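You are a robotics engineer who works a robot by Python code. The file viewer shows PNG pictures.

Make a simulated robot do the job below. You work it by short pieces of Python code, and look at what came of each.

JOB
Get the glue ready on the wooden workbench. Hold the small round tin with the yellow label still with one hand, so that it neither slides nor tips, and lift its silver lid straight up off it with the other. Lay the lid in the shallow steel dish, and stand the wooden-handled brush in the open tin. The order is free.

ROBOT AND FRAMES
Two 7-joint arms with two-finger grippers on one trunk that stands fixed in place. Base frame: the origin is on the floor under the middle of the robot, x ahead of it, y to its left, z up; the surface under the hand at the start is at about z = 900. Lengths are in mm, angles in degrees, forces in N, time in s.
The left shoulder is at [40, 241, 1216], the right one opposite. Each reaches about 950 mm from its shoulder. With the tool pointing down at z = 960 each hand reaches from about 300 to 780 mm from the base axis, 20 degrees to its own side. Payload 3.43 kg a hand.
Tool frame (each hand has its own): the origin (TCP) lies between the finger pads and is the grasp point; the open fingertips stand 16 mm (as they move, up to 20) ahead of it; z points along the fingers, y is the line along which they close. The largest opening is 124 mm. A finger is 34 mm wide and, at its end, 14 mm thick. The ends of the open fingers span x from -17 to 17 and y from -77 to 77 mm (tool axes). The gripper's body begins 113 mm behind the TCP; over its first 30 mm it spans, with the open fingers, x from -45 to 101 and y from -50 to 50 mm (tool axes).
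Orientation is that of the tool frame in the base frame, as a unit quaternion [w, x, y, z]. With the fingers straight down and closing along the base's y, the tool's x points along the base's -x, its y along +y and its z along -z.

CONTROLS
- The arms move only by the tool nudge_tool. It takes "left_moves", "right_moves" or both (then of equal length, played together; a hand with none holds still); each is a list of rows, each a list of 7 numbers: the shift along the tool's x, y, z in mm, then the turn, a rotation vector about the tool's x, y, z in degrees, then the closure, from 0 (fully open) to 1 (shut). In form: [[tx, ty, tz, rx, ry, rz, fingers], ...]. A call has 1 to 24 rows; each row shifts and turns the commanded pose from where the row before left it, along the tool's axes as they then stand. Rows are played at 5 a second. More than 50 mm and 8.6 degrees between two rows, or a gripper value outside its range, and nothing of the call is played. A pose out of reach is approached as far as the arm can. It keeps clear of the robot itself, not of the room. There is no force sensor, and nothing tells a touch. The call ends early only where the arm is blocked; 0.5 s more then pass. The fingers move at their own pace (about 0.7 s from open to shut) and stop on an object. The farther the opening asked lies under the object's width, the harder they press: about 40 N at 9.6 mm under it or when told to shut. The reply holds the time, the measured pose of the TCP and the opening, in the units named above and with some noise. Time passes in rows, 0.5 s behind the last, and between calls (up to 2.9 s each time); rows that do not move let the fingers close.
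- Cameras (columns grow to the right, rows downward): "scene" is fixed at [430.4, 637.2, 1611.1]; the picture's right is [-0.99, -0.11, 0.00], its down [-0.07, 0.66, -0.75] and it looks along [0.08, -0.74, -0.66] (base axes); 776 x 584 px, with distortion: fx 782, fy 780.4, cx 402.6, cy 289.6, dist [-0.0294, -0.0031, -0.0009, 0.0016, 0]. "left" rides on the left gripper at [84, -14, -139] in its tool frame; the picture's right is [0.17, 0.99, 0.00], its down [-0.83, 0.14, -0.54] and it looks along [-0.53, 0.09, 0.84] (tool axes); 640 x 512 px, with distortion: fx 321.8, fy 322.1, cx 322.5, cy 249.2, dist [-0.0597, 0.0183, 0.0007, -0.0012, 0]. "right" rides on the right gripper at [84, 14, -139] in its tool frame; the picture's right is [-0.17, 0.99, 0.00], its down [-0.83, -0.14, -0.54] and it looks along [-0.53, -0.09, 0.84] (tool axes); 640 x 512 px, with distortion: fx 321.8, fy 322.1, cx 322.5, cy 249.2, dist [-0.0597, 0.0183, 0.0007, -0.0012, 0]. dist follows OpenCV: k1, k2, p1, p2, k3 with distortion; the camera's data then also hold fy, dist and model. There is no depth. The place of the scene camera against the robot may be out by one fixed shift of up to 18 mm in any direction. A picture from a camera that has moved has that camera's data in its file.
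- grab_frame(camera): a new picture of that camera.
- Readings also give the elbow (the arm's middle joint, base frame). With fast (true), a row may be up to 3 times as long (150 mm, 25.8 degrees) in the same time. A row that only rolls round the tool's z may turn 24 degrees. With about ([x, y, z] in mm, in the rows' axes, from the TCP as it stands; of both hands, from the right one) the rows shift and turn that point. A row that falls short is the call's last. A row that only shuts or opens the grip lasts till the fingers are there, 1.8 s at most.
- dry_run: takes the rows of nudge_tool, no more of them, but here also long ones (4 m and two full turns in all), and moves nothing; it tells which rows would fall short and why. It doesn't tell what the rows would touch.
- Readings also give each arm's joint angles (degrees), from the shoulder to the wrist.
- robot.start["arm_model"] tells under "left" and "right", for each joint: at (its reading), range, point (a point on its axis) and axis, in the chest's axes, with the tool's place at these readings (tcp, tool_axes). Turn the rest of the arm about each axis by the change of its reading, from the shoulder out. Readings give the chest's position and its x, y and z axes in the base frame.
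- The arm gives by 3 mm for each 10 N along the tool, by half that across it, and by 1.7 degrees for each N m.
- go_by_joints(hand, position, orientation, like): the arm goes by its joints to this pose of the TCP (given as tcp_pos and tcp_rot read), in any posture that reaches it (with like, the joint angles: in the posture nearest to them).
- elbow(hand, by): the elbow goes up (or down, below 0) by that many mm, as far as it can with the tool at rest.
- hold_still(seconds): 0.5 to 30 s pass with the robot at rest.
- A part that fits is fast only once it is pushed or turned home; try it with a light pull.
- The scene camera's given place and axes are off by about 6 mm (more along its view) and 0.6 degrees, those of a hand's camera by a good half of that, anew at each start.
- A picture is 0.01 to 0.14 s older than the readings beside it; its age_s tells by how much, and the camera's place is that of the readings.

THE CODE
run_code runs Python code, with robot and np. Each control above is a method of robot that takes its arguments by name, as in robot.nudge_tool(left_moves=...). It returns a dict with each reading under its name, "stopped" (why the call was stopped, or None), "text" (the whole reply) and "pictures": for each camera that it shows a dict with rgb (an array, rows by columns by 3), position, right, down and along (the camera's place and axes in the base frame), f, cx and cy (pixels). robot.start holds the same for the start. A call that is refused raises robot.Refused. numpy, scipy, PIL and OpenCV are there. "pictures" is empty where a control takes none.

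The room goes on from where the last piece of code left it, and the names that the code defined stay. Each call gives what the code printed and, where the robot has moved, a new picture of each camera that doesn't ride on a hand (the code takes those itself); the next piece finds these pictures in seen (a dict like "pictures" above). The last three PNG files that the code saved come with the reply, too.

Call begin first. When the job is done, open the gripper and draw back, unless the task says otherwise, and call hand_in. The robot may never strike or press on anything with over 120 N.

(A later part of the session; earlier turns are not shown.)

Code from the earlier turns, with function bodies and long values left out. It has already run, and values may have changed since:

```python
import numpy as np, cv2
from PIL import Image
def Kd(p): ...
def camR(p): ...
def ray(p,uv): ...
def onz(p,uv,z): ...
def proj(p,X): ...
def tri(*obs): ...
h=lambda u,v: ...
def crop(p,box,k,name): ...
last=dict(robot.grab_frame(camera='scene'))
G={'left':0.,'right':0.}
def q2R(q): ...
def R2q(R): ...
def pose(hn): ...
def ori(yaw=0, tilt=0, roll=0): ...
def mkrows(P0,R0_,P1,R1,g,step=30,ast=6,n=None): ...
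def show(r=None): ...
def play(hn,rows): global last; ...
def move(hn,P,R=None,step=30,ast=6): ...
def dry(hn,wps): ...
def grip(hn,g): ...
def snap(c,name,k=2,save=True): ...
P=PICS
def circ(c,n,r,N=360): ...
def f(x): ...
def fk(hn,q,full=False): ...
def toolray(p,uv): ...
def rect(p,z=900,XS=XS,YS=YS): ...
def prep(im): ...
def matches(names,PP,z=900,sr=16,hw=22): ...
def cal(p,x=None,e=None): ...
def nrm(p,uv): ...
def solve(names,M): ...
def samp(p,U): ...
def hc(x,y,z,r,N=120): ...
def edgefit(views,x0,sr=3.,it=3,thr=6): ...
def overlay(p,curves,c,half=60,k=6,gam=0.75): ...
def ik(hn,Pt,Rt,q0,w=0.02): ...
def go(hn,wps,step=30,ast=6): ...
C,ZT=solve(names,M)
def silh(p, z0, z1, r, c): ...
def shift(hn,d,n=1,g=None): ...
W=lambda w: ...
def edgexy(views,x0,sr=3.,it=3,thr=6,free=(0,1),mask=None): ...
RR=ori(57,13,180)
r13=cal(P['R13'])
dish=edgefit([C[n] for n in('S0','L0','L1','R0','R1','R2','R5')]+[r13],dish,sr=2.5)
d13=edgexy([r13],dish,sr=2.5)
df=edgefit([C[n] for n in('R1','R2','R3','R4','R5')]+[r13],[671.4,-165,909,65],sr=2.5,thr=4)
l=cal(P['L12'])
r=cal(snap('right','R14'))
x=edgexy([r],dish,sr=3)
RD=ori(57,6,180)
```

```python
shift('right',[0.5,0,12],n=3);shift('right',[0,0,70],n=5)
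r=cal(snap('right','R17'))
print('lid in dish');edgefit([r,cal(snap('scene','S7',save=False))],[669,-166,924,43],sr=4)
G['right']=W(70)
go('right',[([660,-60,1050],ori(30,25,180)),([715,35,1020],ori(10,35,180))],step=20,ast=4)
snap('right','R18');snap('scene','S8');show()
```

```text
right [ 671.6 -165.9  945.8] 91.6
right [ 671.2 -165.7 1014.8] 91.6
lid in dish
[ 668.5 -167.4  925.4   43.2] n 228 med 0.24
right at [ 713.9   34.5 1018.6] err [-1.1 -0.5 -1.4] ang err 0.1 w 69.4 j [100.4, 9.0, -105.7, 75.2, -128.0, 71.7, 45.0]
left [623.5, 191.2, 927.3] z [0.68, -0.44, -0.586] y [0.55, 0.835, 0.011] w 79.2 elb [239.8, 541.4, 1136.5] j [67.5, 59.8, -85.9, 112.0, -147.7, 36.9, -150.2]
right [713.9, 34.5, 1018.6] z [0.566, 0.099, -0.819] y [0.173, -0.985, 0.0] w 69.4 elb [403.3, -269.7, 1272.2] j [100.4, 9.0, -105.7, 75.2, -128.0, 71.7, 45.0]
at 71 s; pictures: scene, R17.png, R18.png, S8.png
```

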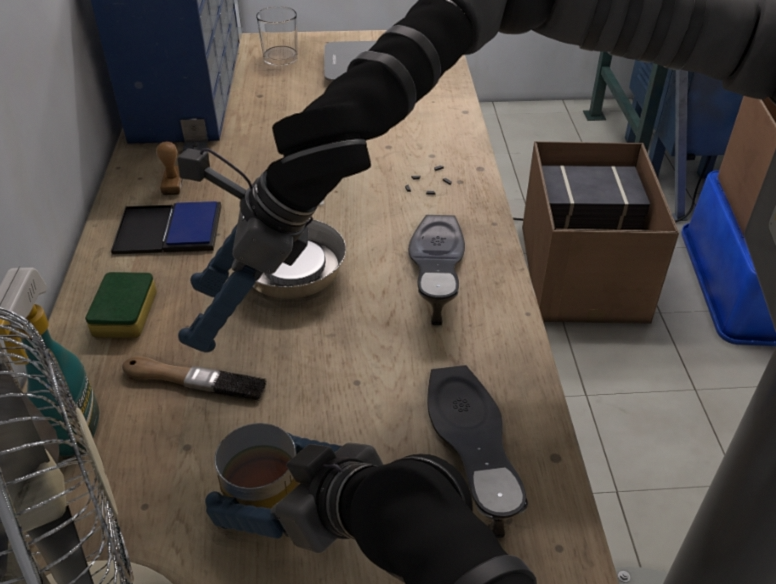

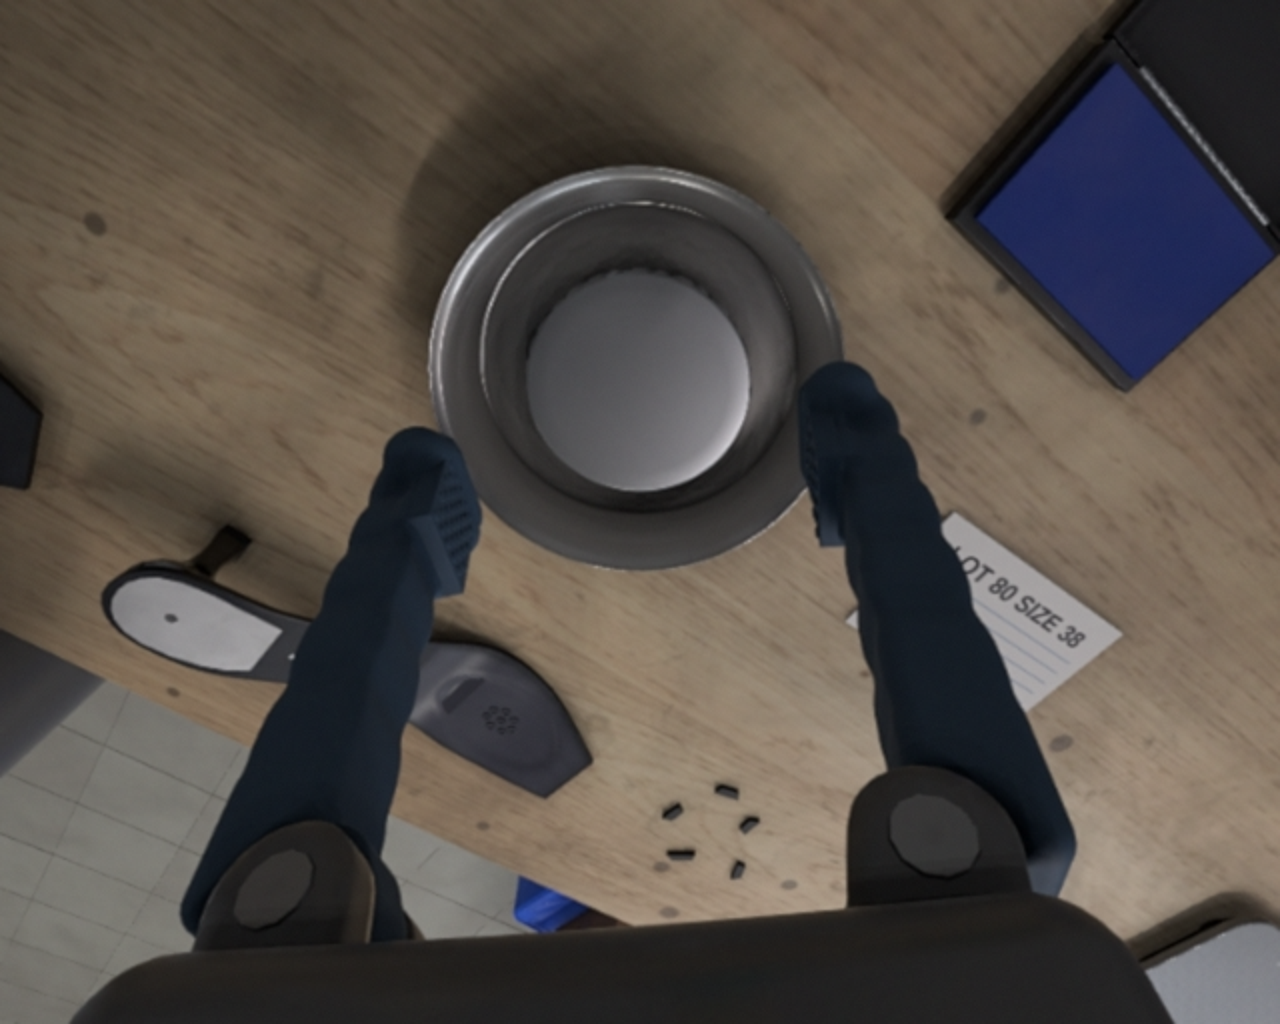

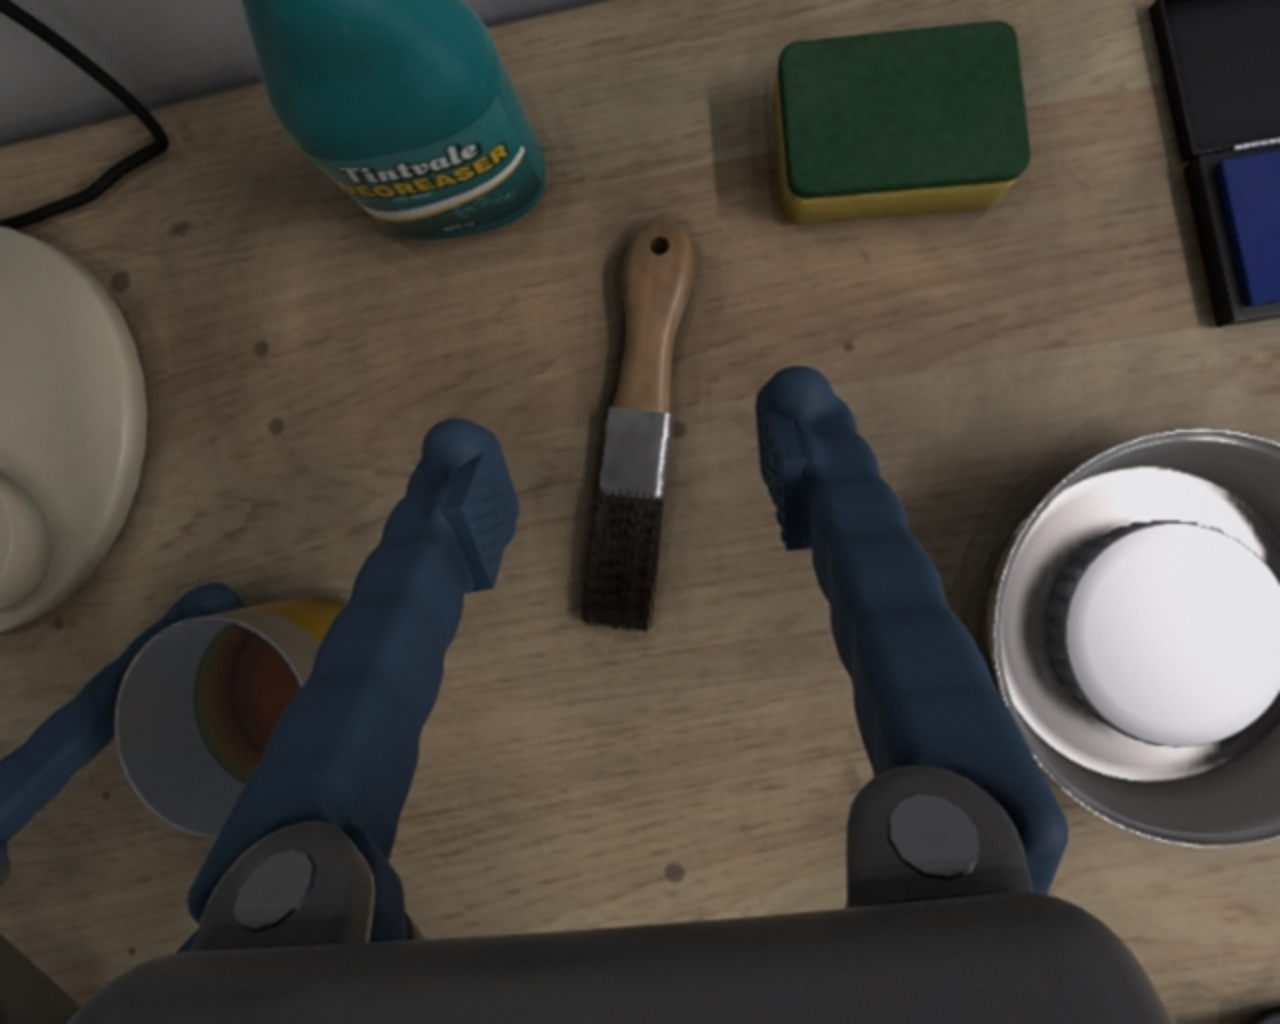

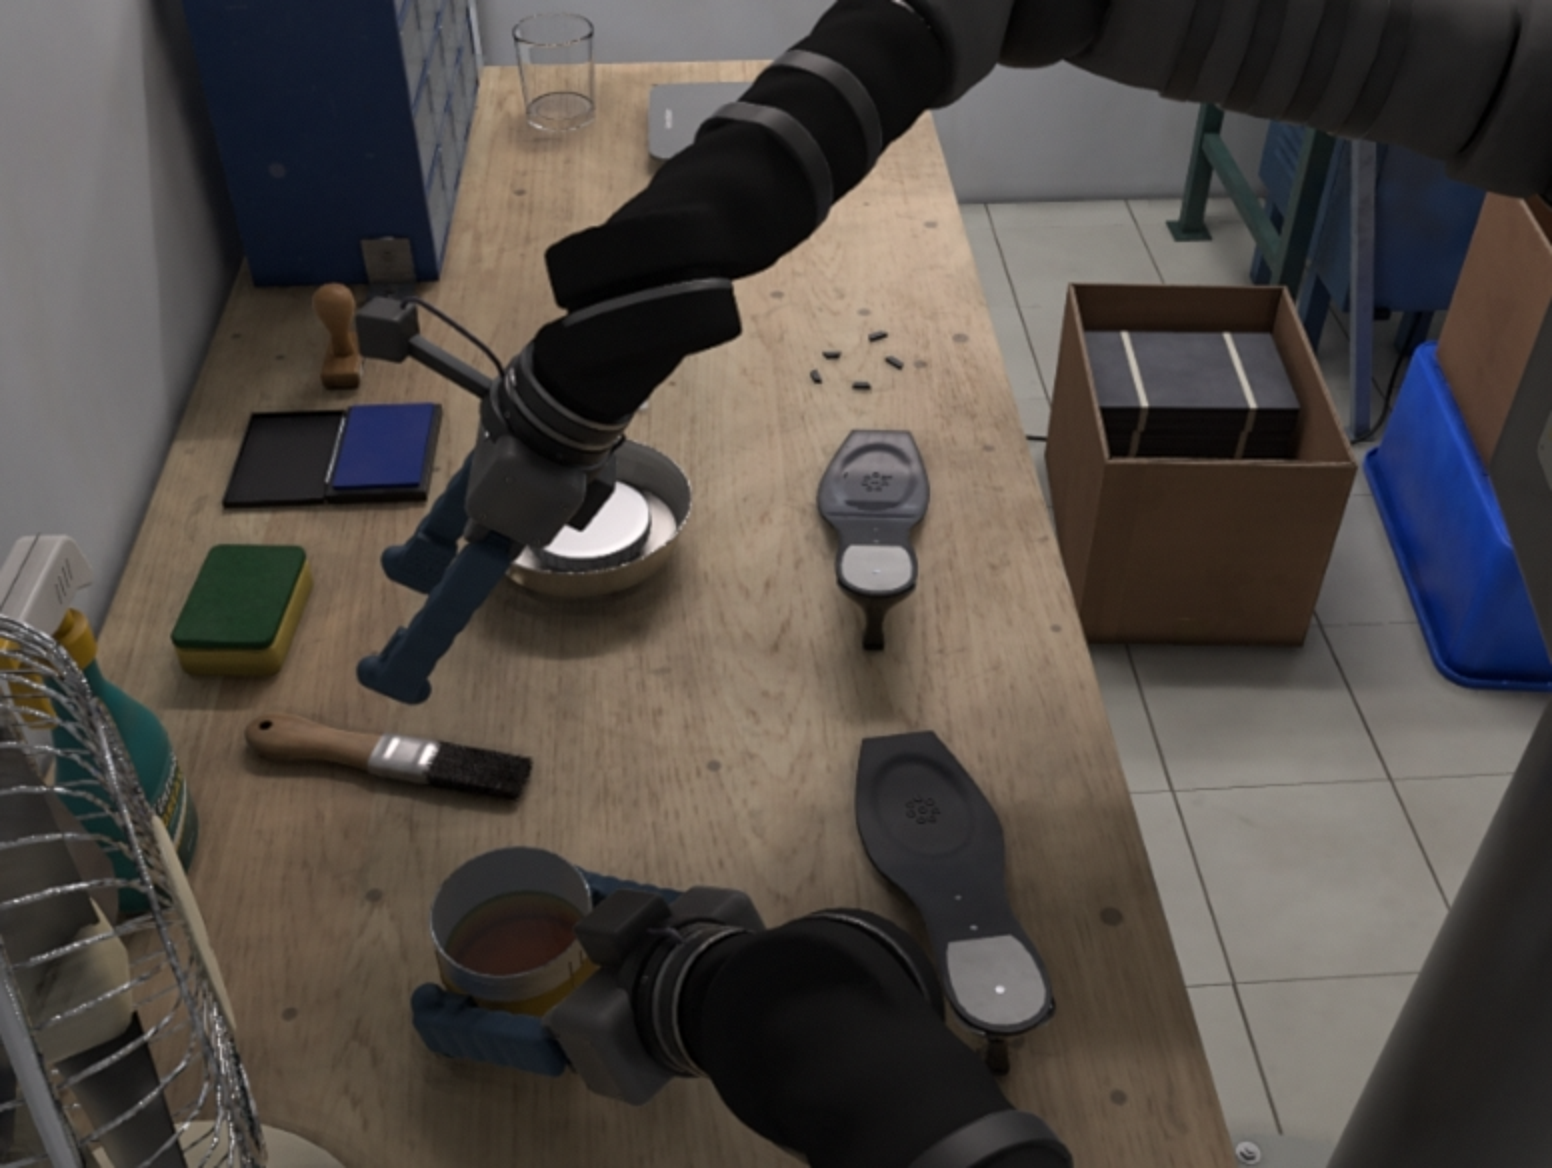

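```python
r18,r12,r6,r5,s8=[cal(P[n]) for n in('R18','R12','R6','R5','S8')]
print('hole',tri((r18,h(659,245)),(r12,h(1098,140)),(r6,h(1125,188)),(r5,h(1065,106)),(s8,h(265,724))))
print('ferr handle +y',tri((r18,h(611,407)),(r12,h(932,221)),(r6,h(967,263)),(r5,h(921,172))))
print('ferr handle -y',tri((r18,h(669,413)),(r12,h(959,266)),(r6,h(992,305)),(r5,h(949,214)),(s8,h(382,735))))
print('ferr brist -y',tri((r18,h(661,498)),(r12,h(889,316)),(r6,h(925,354)),(r5,h(888,256)),(s8,h(440,741))))
for z in(907,913):
  print(z,'end',onz(r18,h(664,222),z),'tip',onz(r18,h(585,622),z),onz(r18,h(647,629),z),'neck',onz(r18,h(622,370),z),onz(r18,h(670,375),z),'bulb',onz(r18,h(627,268),z),onz(r18,h(693,272),z),'ferr',onz(r18,h(609,407),z),onz(r18,h(670,413),z),onz(r18,h(601,491),z),onz(r18,h(662,498),z))
rim=edgefit([r12,s8,r18],[623.5,191,969.5,40],sr=4)
cvs=[hc(*rim,60)]+[hc(rim[0],rim[1],z,39,60) for z in(901,915,930)]
Image.fromarray(np.hstack([overlay(r12,cvs,[rim[0],rim[1],945],75,5,.55),overlay(s8,cvs,[rim[0],rim[1],945],62,6,.55)[:744].repeat(1,0) if False else cv2.resize(overlay(s8,cvs,[rim[0],rim[1],945],62,6,.55),(750,750)),overlay(r18,cvs,[rim[0],rim[1],945],75,5,.55)])).save('a.png')
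crop(P['L6'],(150,170,290,250),8,'b.png')
im=np.array(Image.open('b.png'));crop(P['L4'],(170,160,290,230),9,'b.png')
```

```text
hole (array([823. ,  39.1, 915.6]), array([0.3, 0.4, 1.5, 0.7, 0.8]))
ferr handle +y (array([753.3,  57.6, 911.9]), array([0.1, 0.5, 0.9, 0.9]))
ferr handle -y (array([752.4,  33.1, 908.7]), array([0.7, 0.8, 1.3, 0.6, 0.5]))
ferr brist -y (array([715.4,  35.4, 910.4]), array([0.8, 1.5, 0.6, 0.3, 0.6]))
907 end [837.5  38.3 907. ] tip [659.9  66.1 907. ] [658.4  38.9 907. ] neck [770.6  54.3 907. ] [768.8  33.1 907. ] bulb [816.5  54.  907. ] [814.8  24.7 907. ] ferr [754.1  59.4 907. ] [752.1  32.5 907. ] [717.2  61.4 907. ] [715.1  34.6 907. ]
913 end [834.7  37.8 913. ] tip [660.9  65.  913. ] [659.4  38.3 913. ] neck [769.2  53.5 913. ] [767.4  32.7 913. ] bulb [814.1  53.1 913. ] [812.4  24.5 913. ] ferr [753.1  58.4 913. ] [751.1  32.1 913. ] [716.9  60.4 913. ] [714.9  34.2 913. ]
[624.7 191.4 969.4  39.6] n 240 med 0.41
at 71 s; pictures: b.png
```

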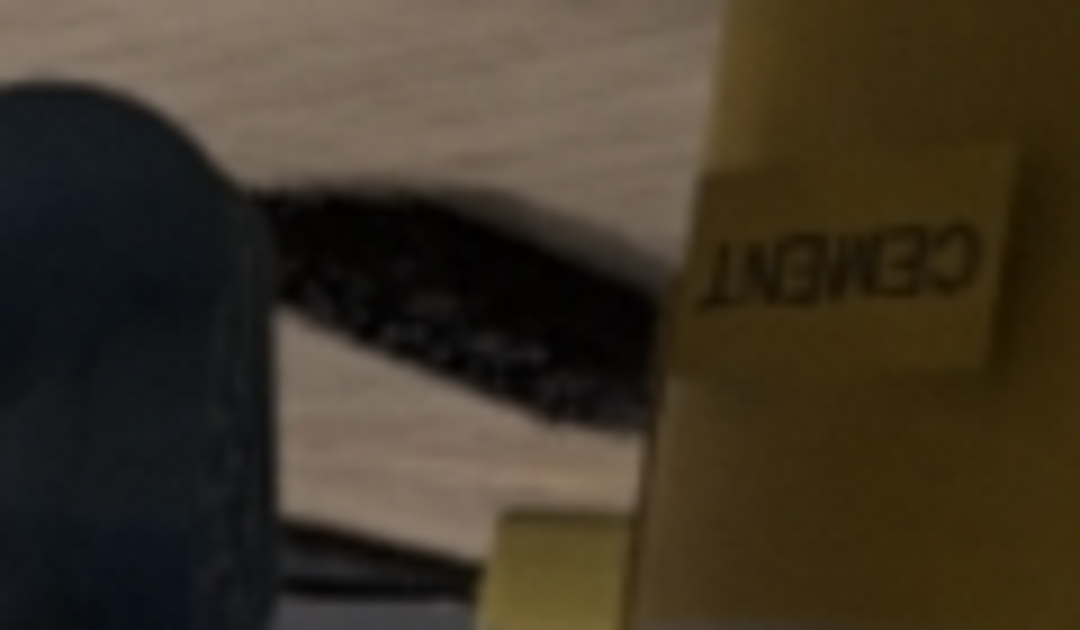

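View /workdir/runs/start0/a.png

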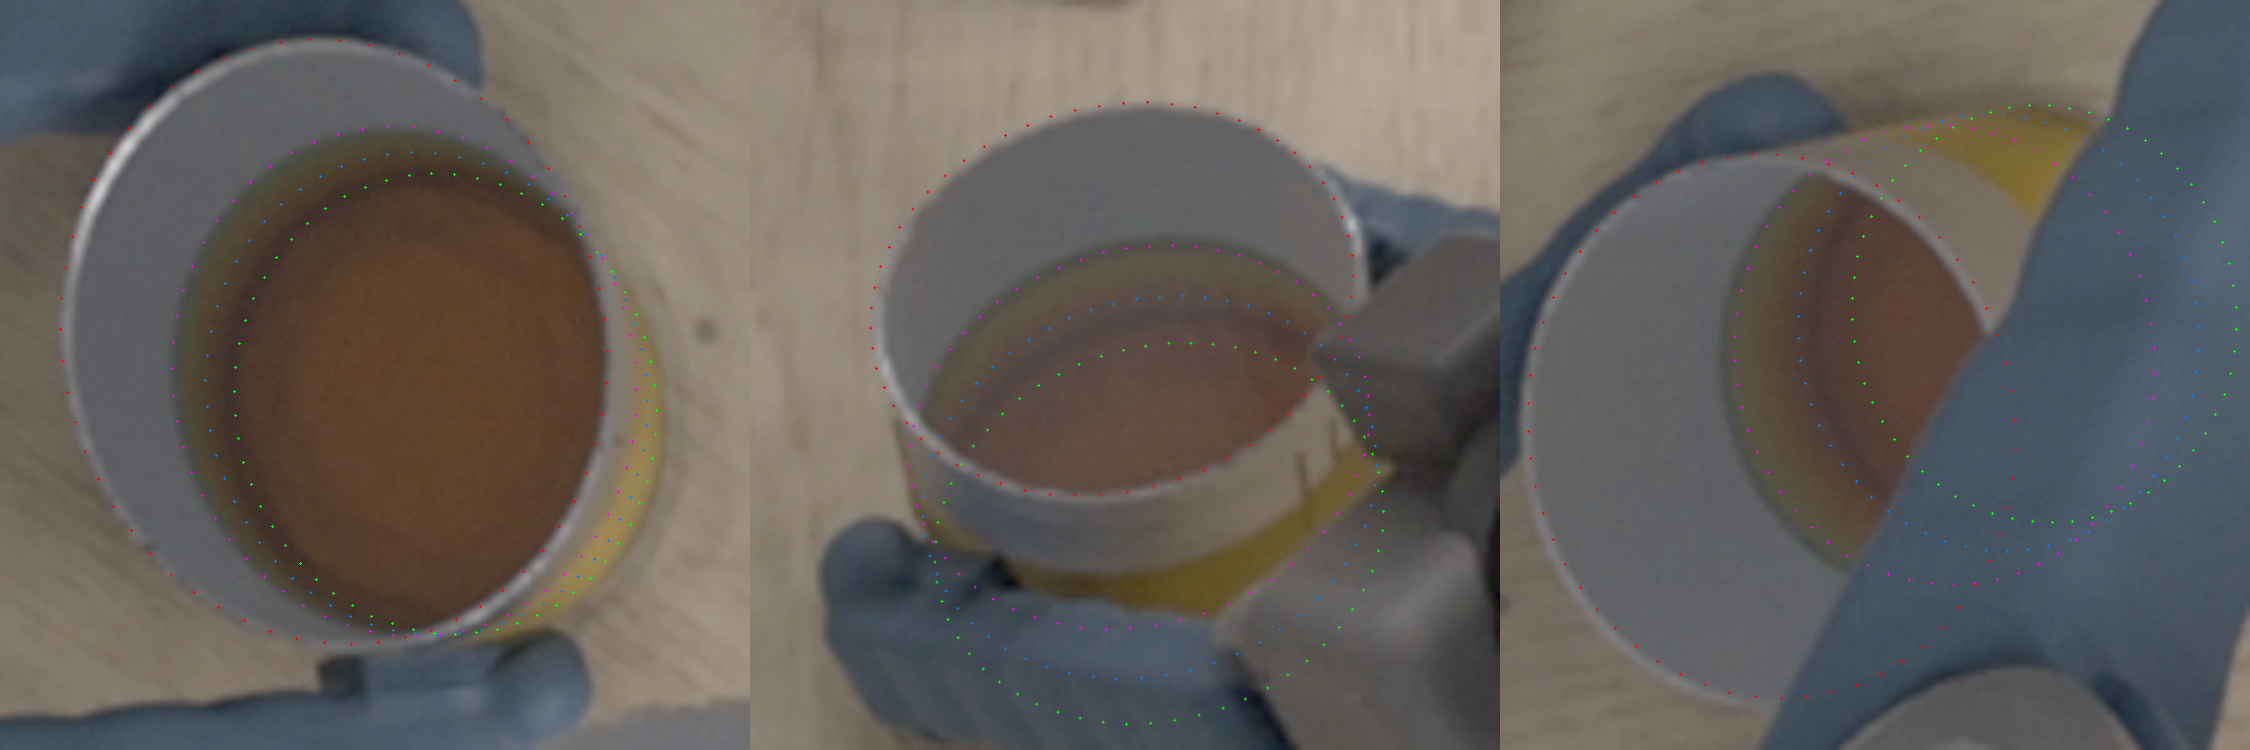

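```python
shift('left',[0,0,2.0],n=2)
tip0=np.array([659.2,52.3]);end0=np.array([836.5,38.2]);bd=(end0-tip0)/np.linalg.norm(end0-tip0);byaw=np.degrees(np.arctan2(bd[1],bd[0]));print(byaw)
RB=ori(byaw,18,180);g1=tip0+bd*76
for t in(14,16,18): dry('right',[(np.r_[g1,960],ori(byaw,t,180)),(np.r_[g1,922],ori(byaw,t,180))])
G['right']=W(56)
go('right',[(np.r_[g1,975],RB)],step=12,ast=3)
go('right',[(np.r_[g1,942],RB)],step=8,ast=3)
r=cal(snap('right','R19'));snap('scene','S9')
```

```text
left [623.6 191.2 927.4] 79.2
-4.546947662015222
every row is in reach
every row is in reach
every row is in reach
right at [735.6  45.6 976.3] err [ 0.6 -0.7  1.3] ang err 0.3 w 55.5 j [94.3, -9.5, -105.6, 34.6, -113.1, 86.3, 25.1]
right at [735.1  45.6 942.7] err [ 0.1 -0.7  0.7] ang err 0.3 w 55.5 j [91.2, -9.9, -106.0, 33.9, -113.8, 83.4, 26.5]
at 76 s; pictures: scene, R19.png, S9.png
```

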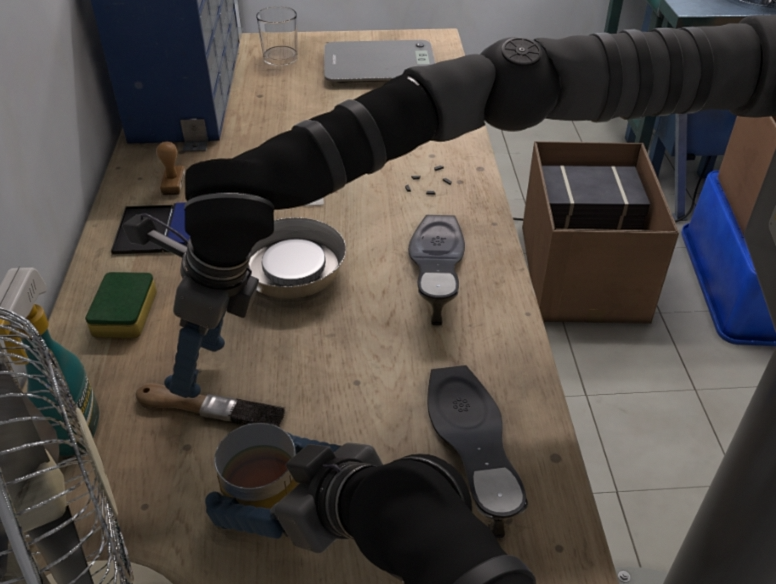

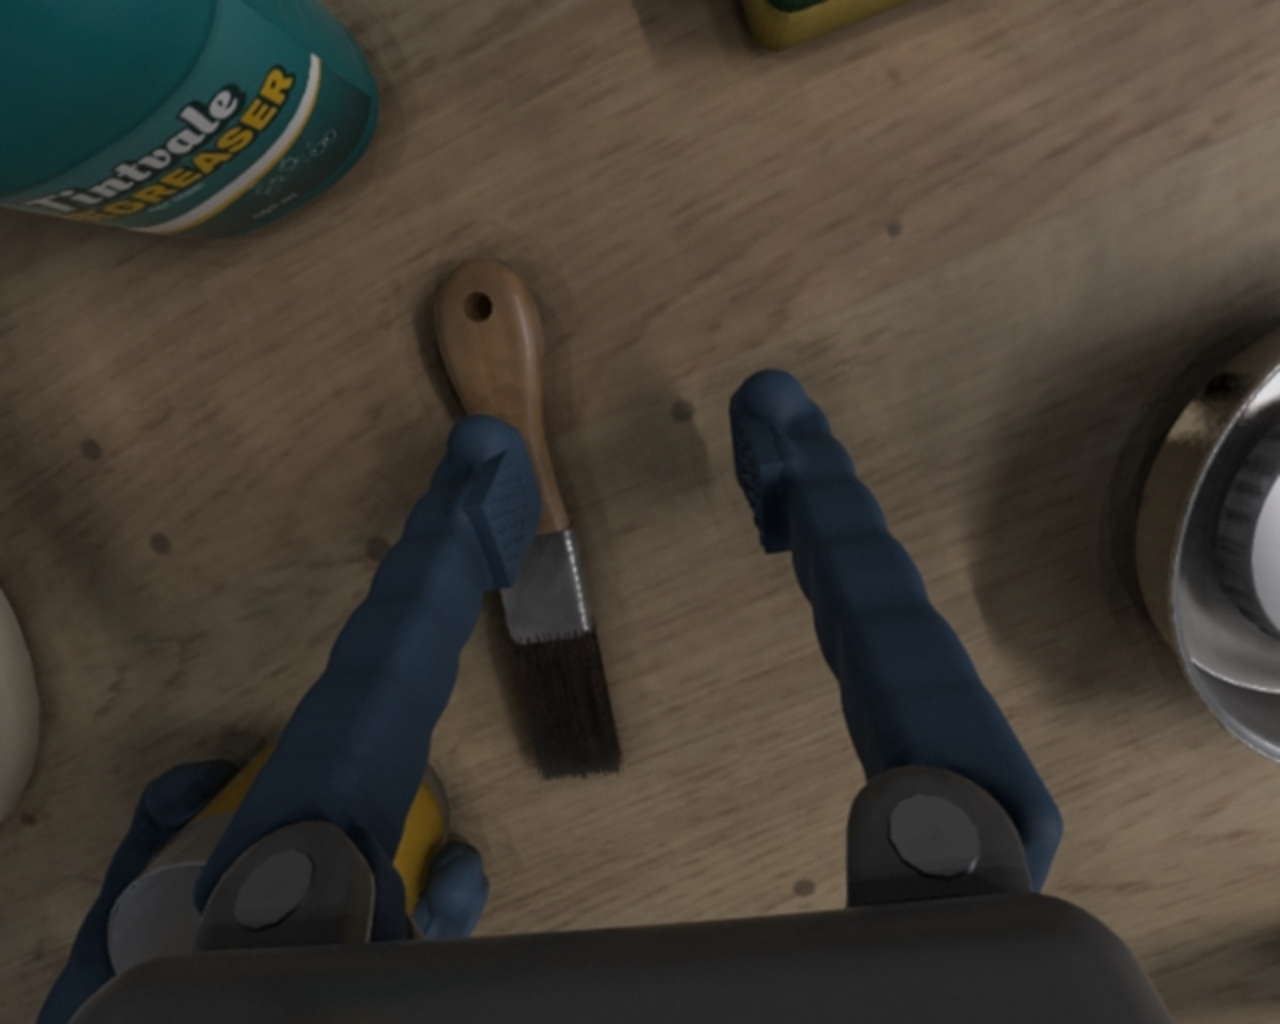

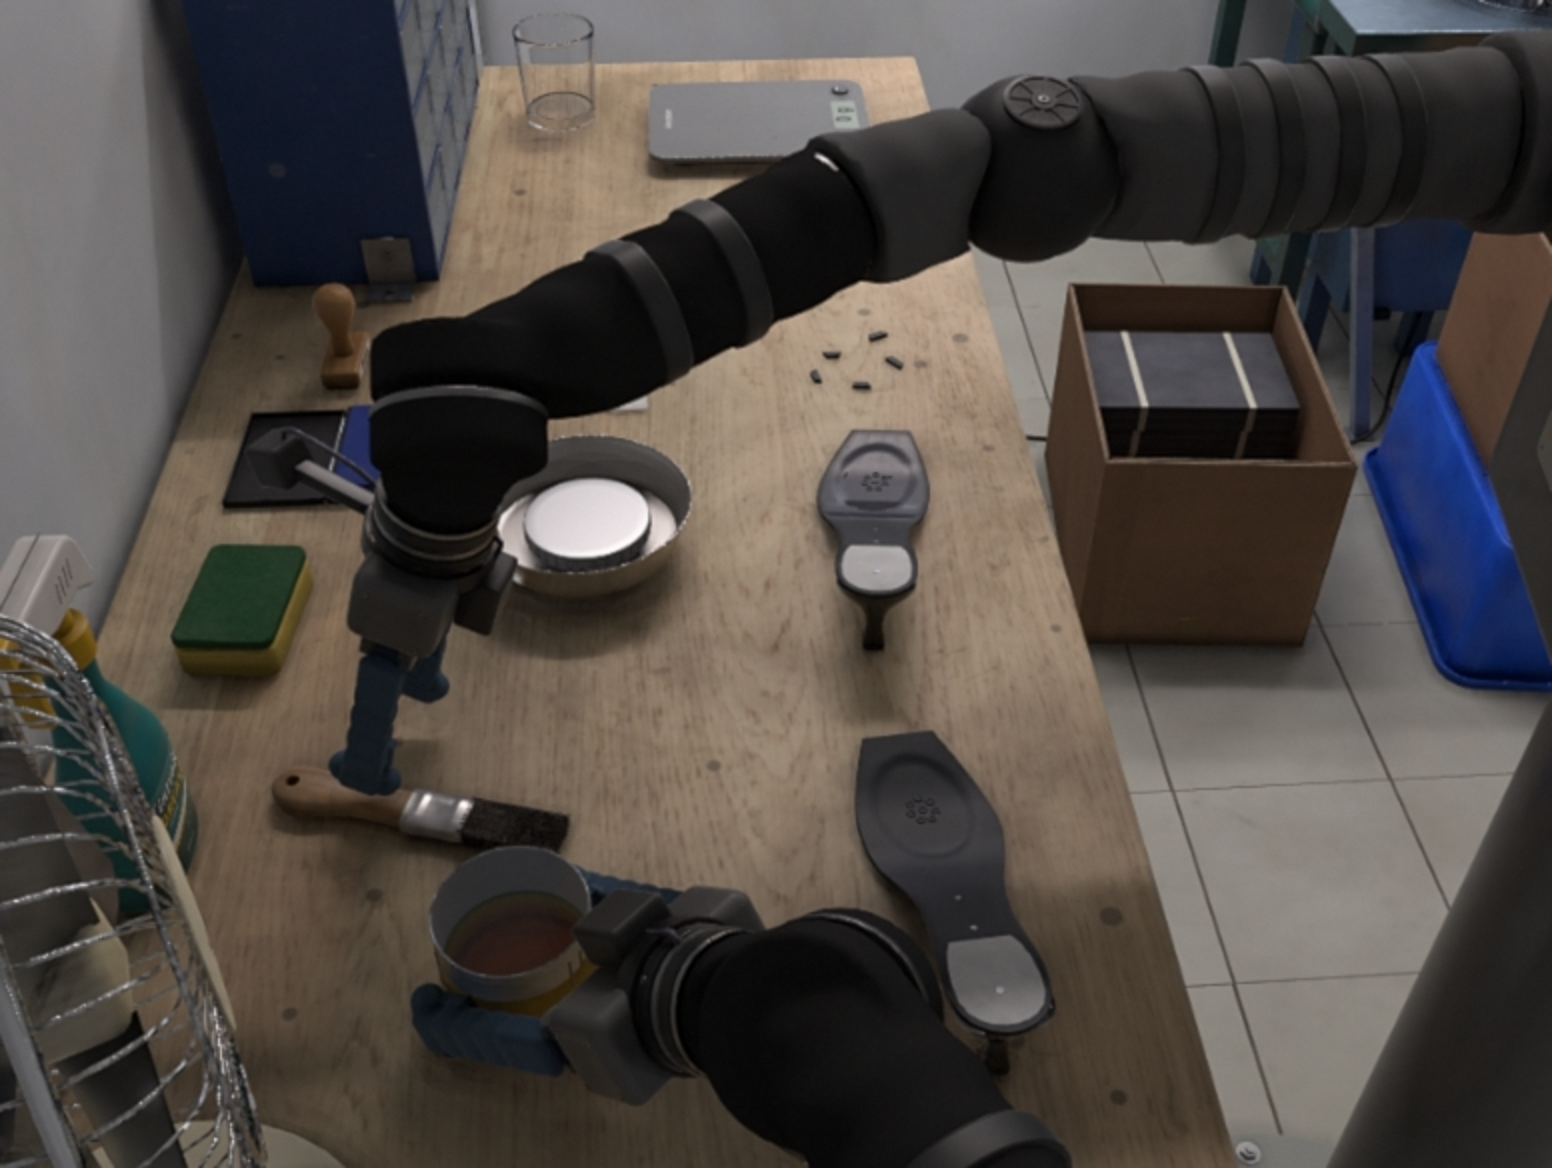

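```python
r19,s9=cal(P['R19']),cal(P['S9'])
print('hole',tri((r19,h(478,306)),(s9,h(292,780))))
shift('right',[0,0,45],n=4)
go('right',[([700,80,990],RB)],step=12)
r20=cal(snap('right','R20'));s10=cal(snap('scene','S10'))
d=np.abs(cv2.GaussianBlur(P['S10']['rgb'].astype(np.float32),(0,0),1)-cv2.GaussianBlur(P['S0']['rgb'].astype(np.float32),(0,0),1)).max(2)
Image.fromarray(np.clip(d*4,0,255).astype(np.uint8)).save('a.png');show()
```

```text
hole (array([790.3,  78.9, 913.4]), array([0.7, 0.7]))
right [735.6  45.6 986.9] 55.5
right at [698.9  81.3 991.2] err [-1.1  1.3  1.2] ang err 0.3 w 55.5 j [97.3, -8.6, -105.6, 45.3, -114.1, 87.6, 34.2]
left [623.7, 191.3, 927.5] z [0.676, -0.445, -0.588] y [0.552, 0.834, 0.004] w 79.2 elb [235.6, 542.2, 1141.3] j [67.7, 59.8, -85.9, 111.9, -147.2, 36.8, -150.3]
right [698.9, 81.3, 991.2] z [0.309, -0.021, -0.951] y [-0.082, -0.997, -0.005] w 55.5 elb [397.9, -158.0, 1253.4] j [97.3, -8.6, -105.6, 45.3, -114.1, 87.6, 34.2]
at 78 s; pictures: scene, R20.png, S10.png, a.png
```

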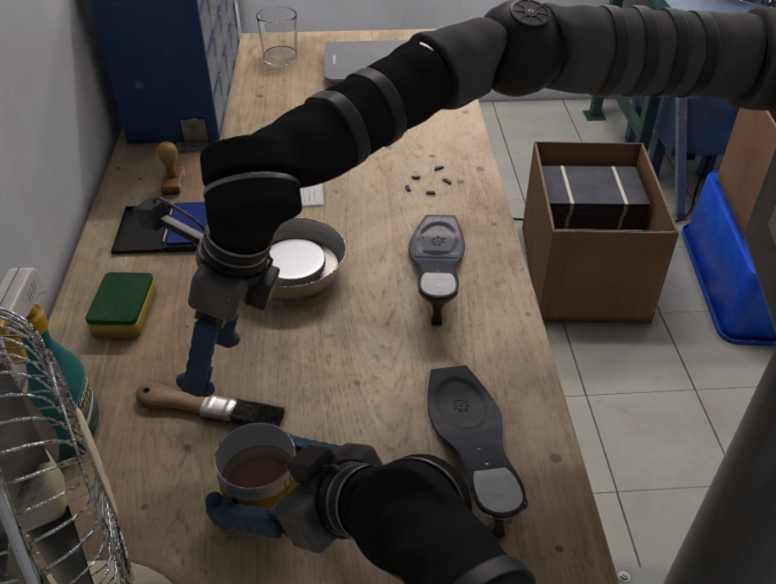

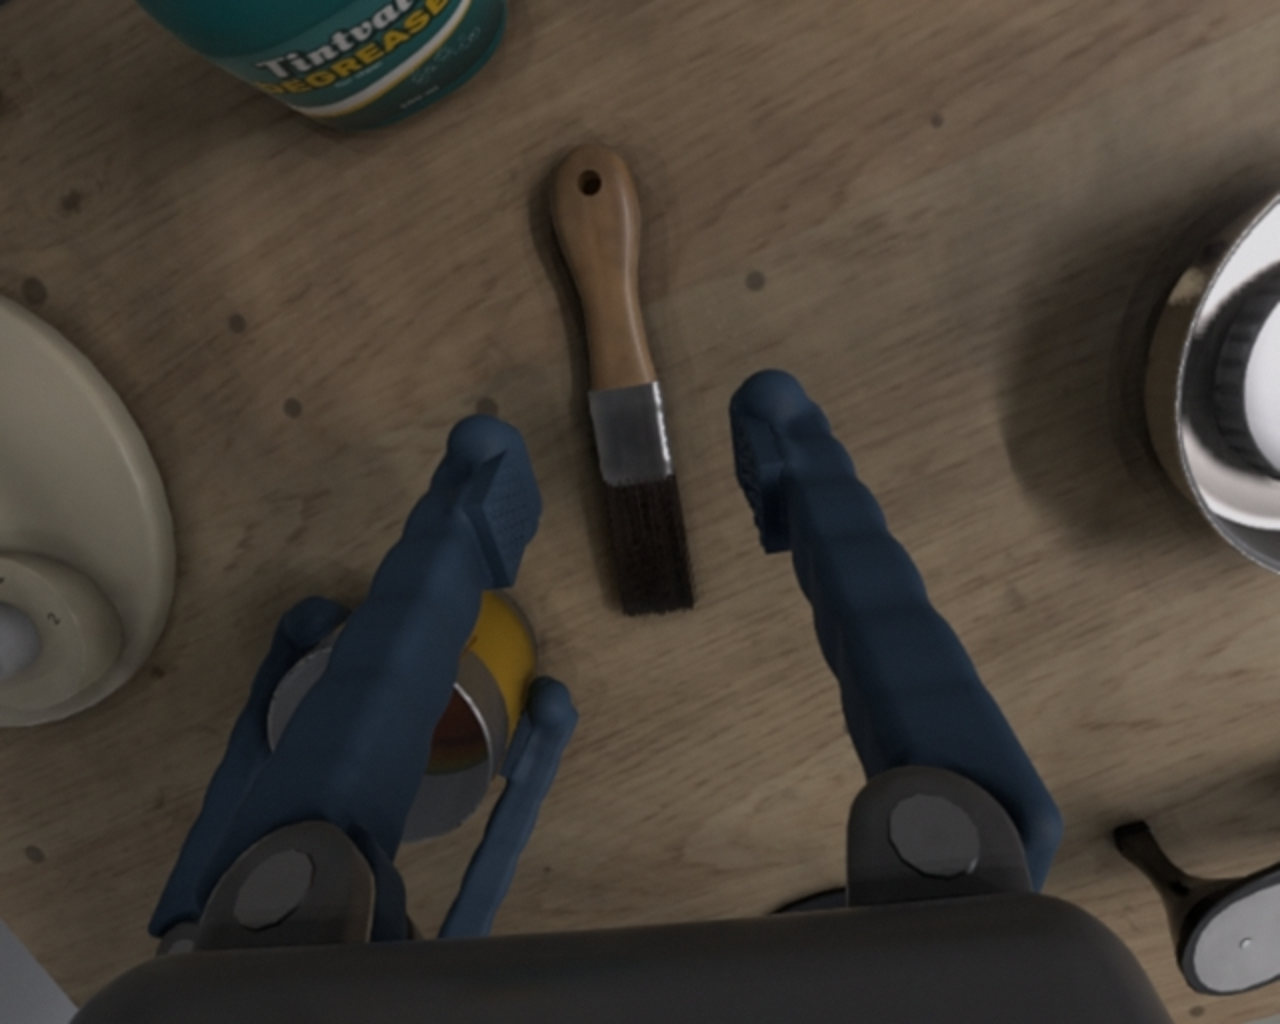

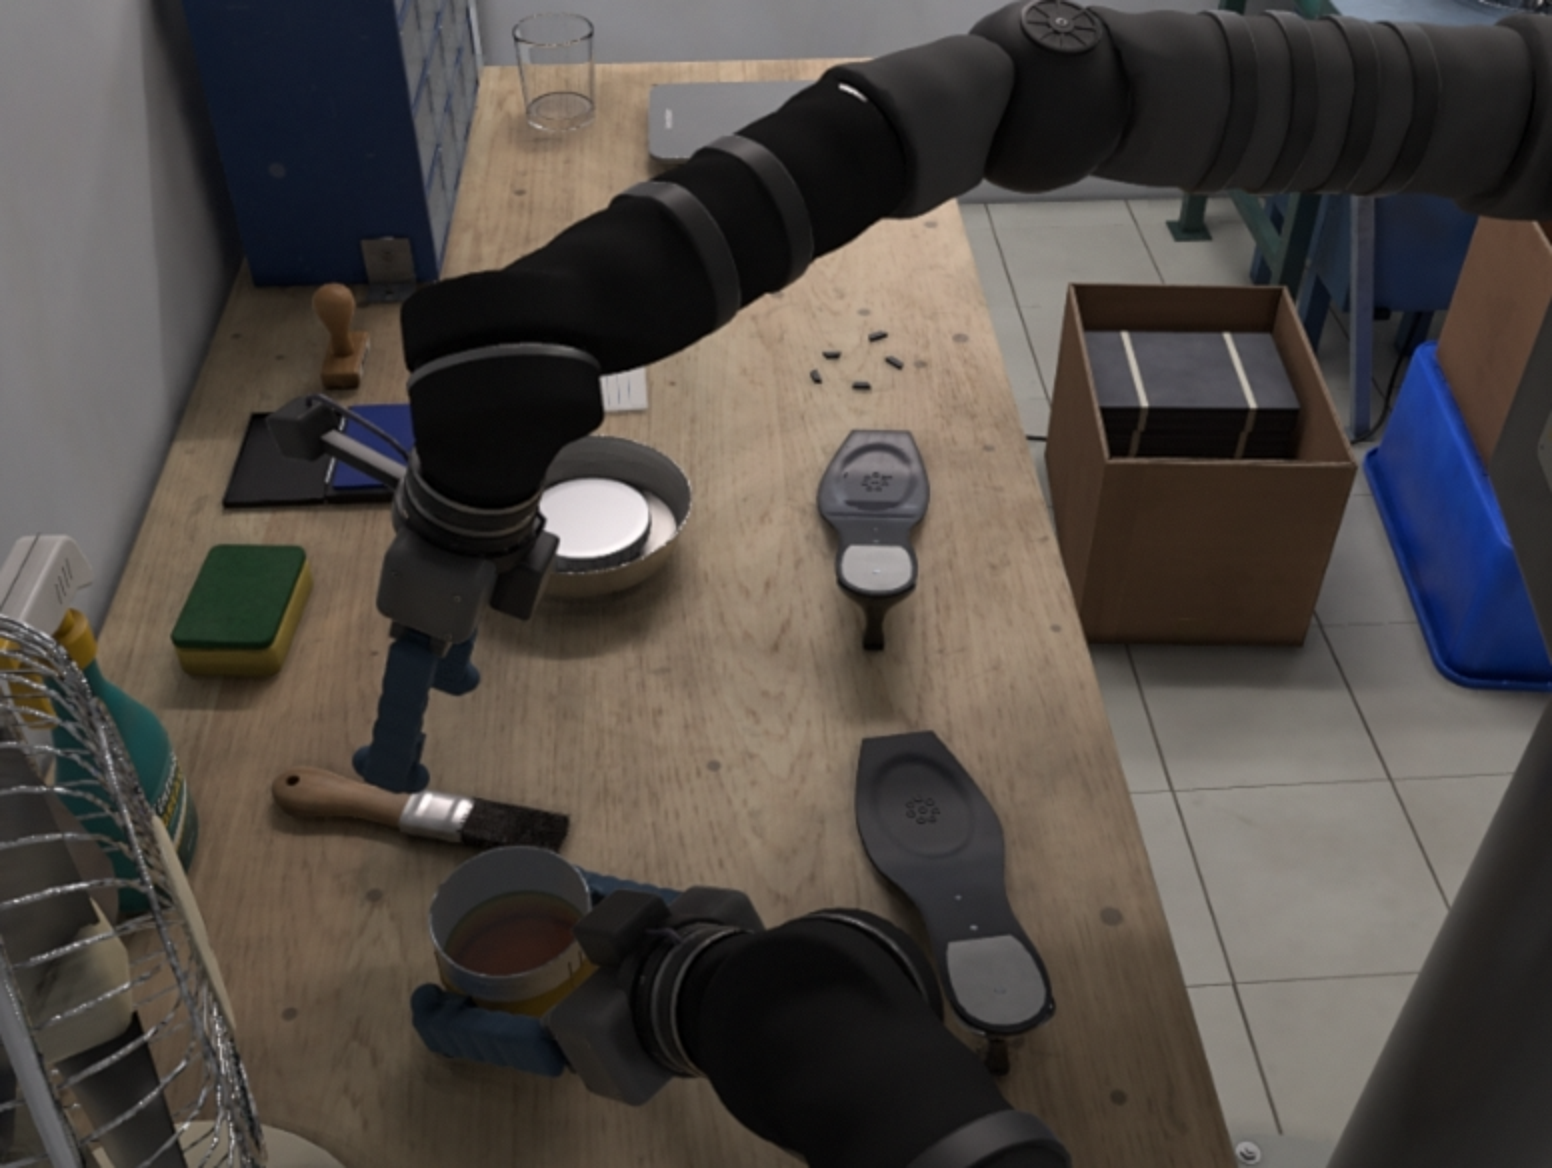

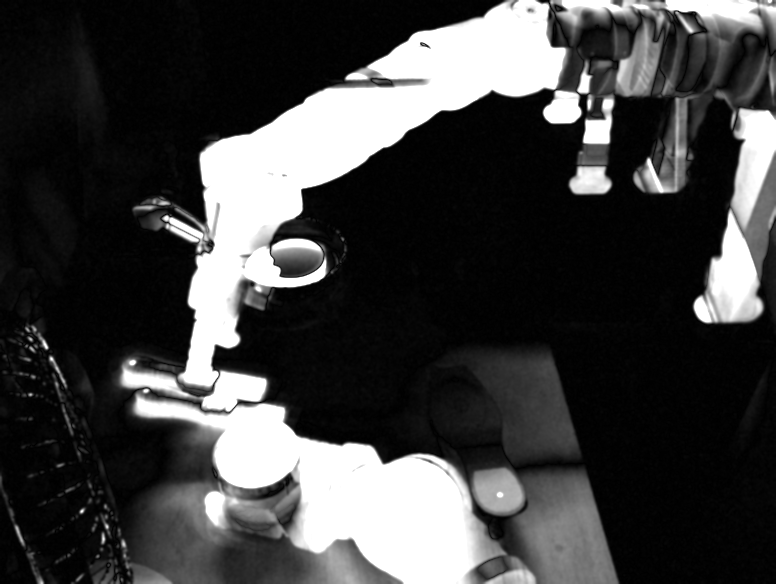

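```python
hole=tri((r19,h(478,306)),(s9,h(292,780)),(r20,h(590,182)));print(hole)
tipc=(onz(r20,h(623,614),907)+onz(r20,h(693,607),907))/2
fer=np.mean([onz(r20,h(*u),910) for u in((589,392),(658,381),(603,484),(674,474))],0)
print(tipc,fer,onz(r20,h(590,144),907))
bd=hole[0][:2]-tipc[:2];bd/=np.linalg.norm(bd);byaw=np.degrees(np.arctan2(bd[1],bd[0]));print(byaw)
RB=ori(byaw,15,180)
go('right',[(np.r_[fer[:2],942],RB)],step=8,ast=3)
r=cal(snap('right','R21'))
```

```text
(array([790.3,  78.7, 913.3]), array([0.6, 0.8, 0.4]))
[626.8  93.4 907. ] [701.2  86.1 910. ] [803.7  75.7 907. ]
-5.151857275903951
right at [701.2  85.3 941.5] err [-0.  -0.8 -0.5] ang err 0.4 w 55.5 j [91.9, -12.7, -106.4, 35.9, -112.9, 86.7, 29.5]
at 80 s; pictures: scene, R21.png
```

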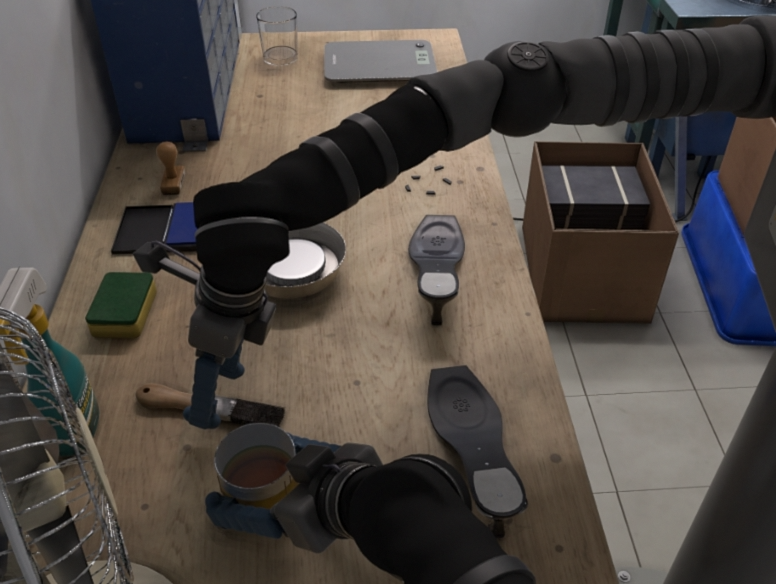

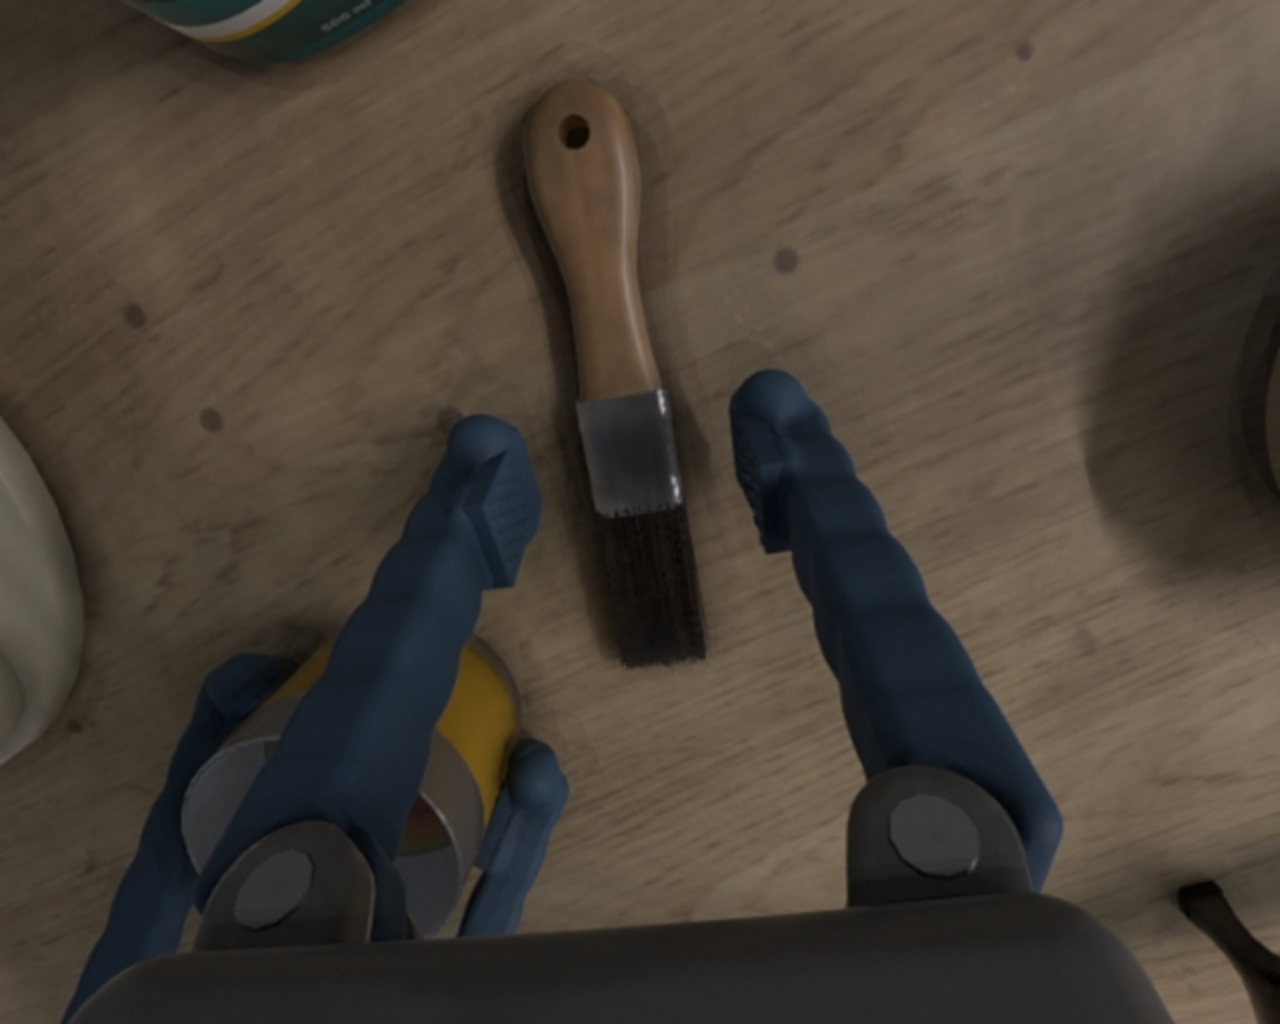

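```python
r=cal(P['R21']);fer=np.mean([onz(r,h(*u),910) for u in((577,403),(666,390),(597,516),(683,504))],0);print(fer)
go('right',[(np.r_[fer[:2]-[2,0],927],RB)],step=4,ast=3)
shift('right',[0,0,923.5-pose('right')[0][2]],n=2)
snap('right','R22',save=False)
for w in(38,30,25): grip('right',W(w))
grip('right',W(16))
snap('right','R23');show()
```

```text
[699.5  86.3 910. ]
right at [697.1  85.2 926. ] err [-0.4 -1.1 -1. ] ang err 0.4 w 55.5 j [90.6, -12.3, -106.5, 37.0, -113.4, 85.1, 31.7]
right [696.5  86.9 923.9] 55.5
right w 37.7
right w 29.7
right w 27.2
right w 27.2
left [623.7, 191.3, 927.5] z [0.676, -0.445, -0.588] y [0.552, 0.834, 0.004] w 79.2 elb [235.6, 542.2, 1141.3] j [67.7, 59.9, -85.9, 111.9, -147.1, 36.8, -150.4]
right [697.3, 87.3, 923.1] z [0.259, -0.018, -0.966] y [-0.092, -0.996, -0.006] w 27.2 elb [390.1, -132.4, 1208.0] j [90.2, -12.6, -106.5, 36.4, -113.4, 84.9, 31.6]
at 85 s; pictures: scene, R23.png
```

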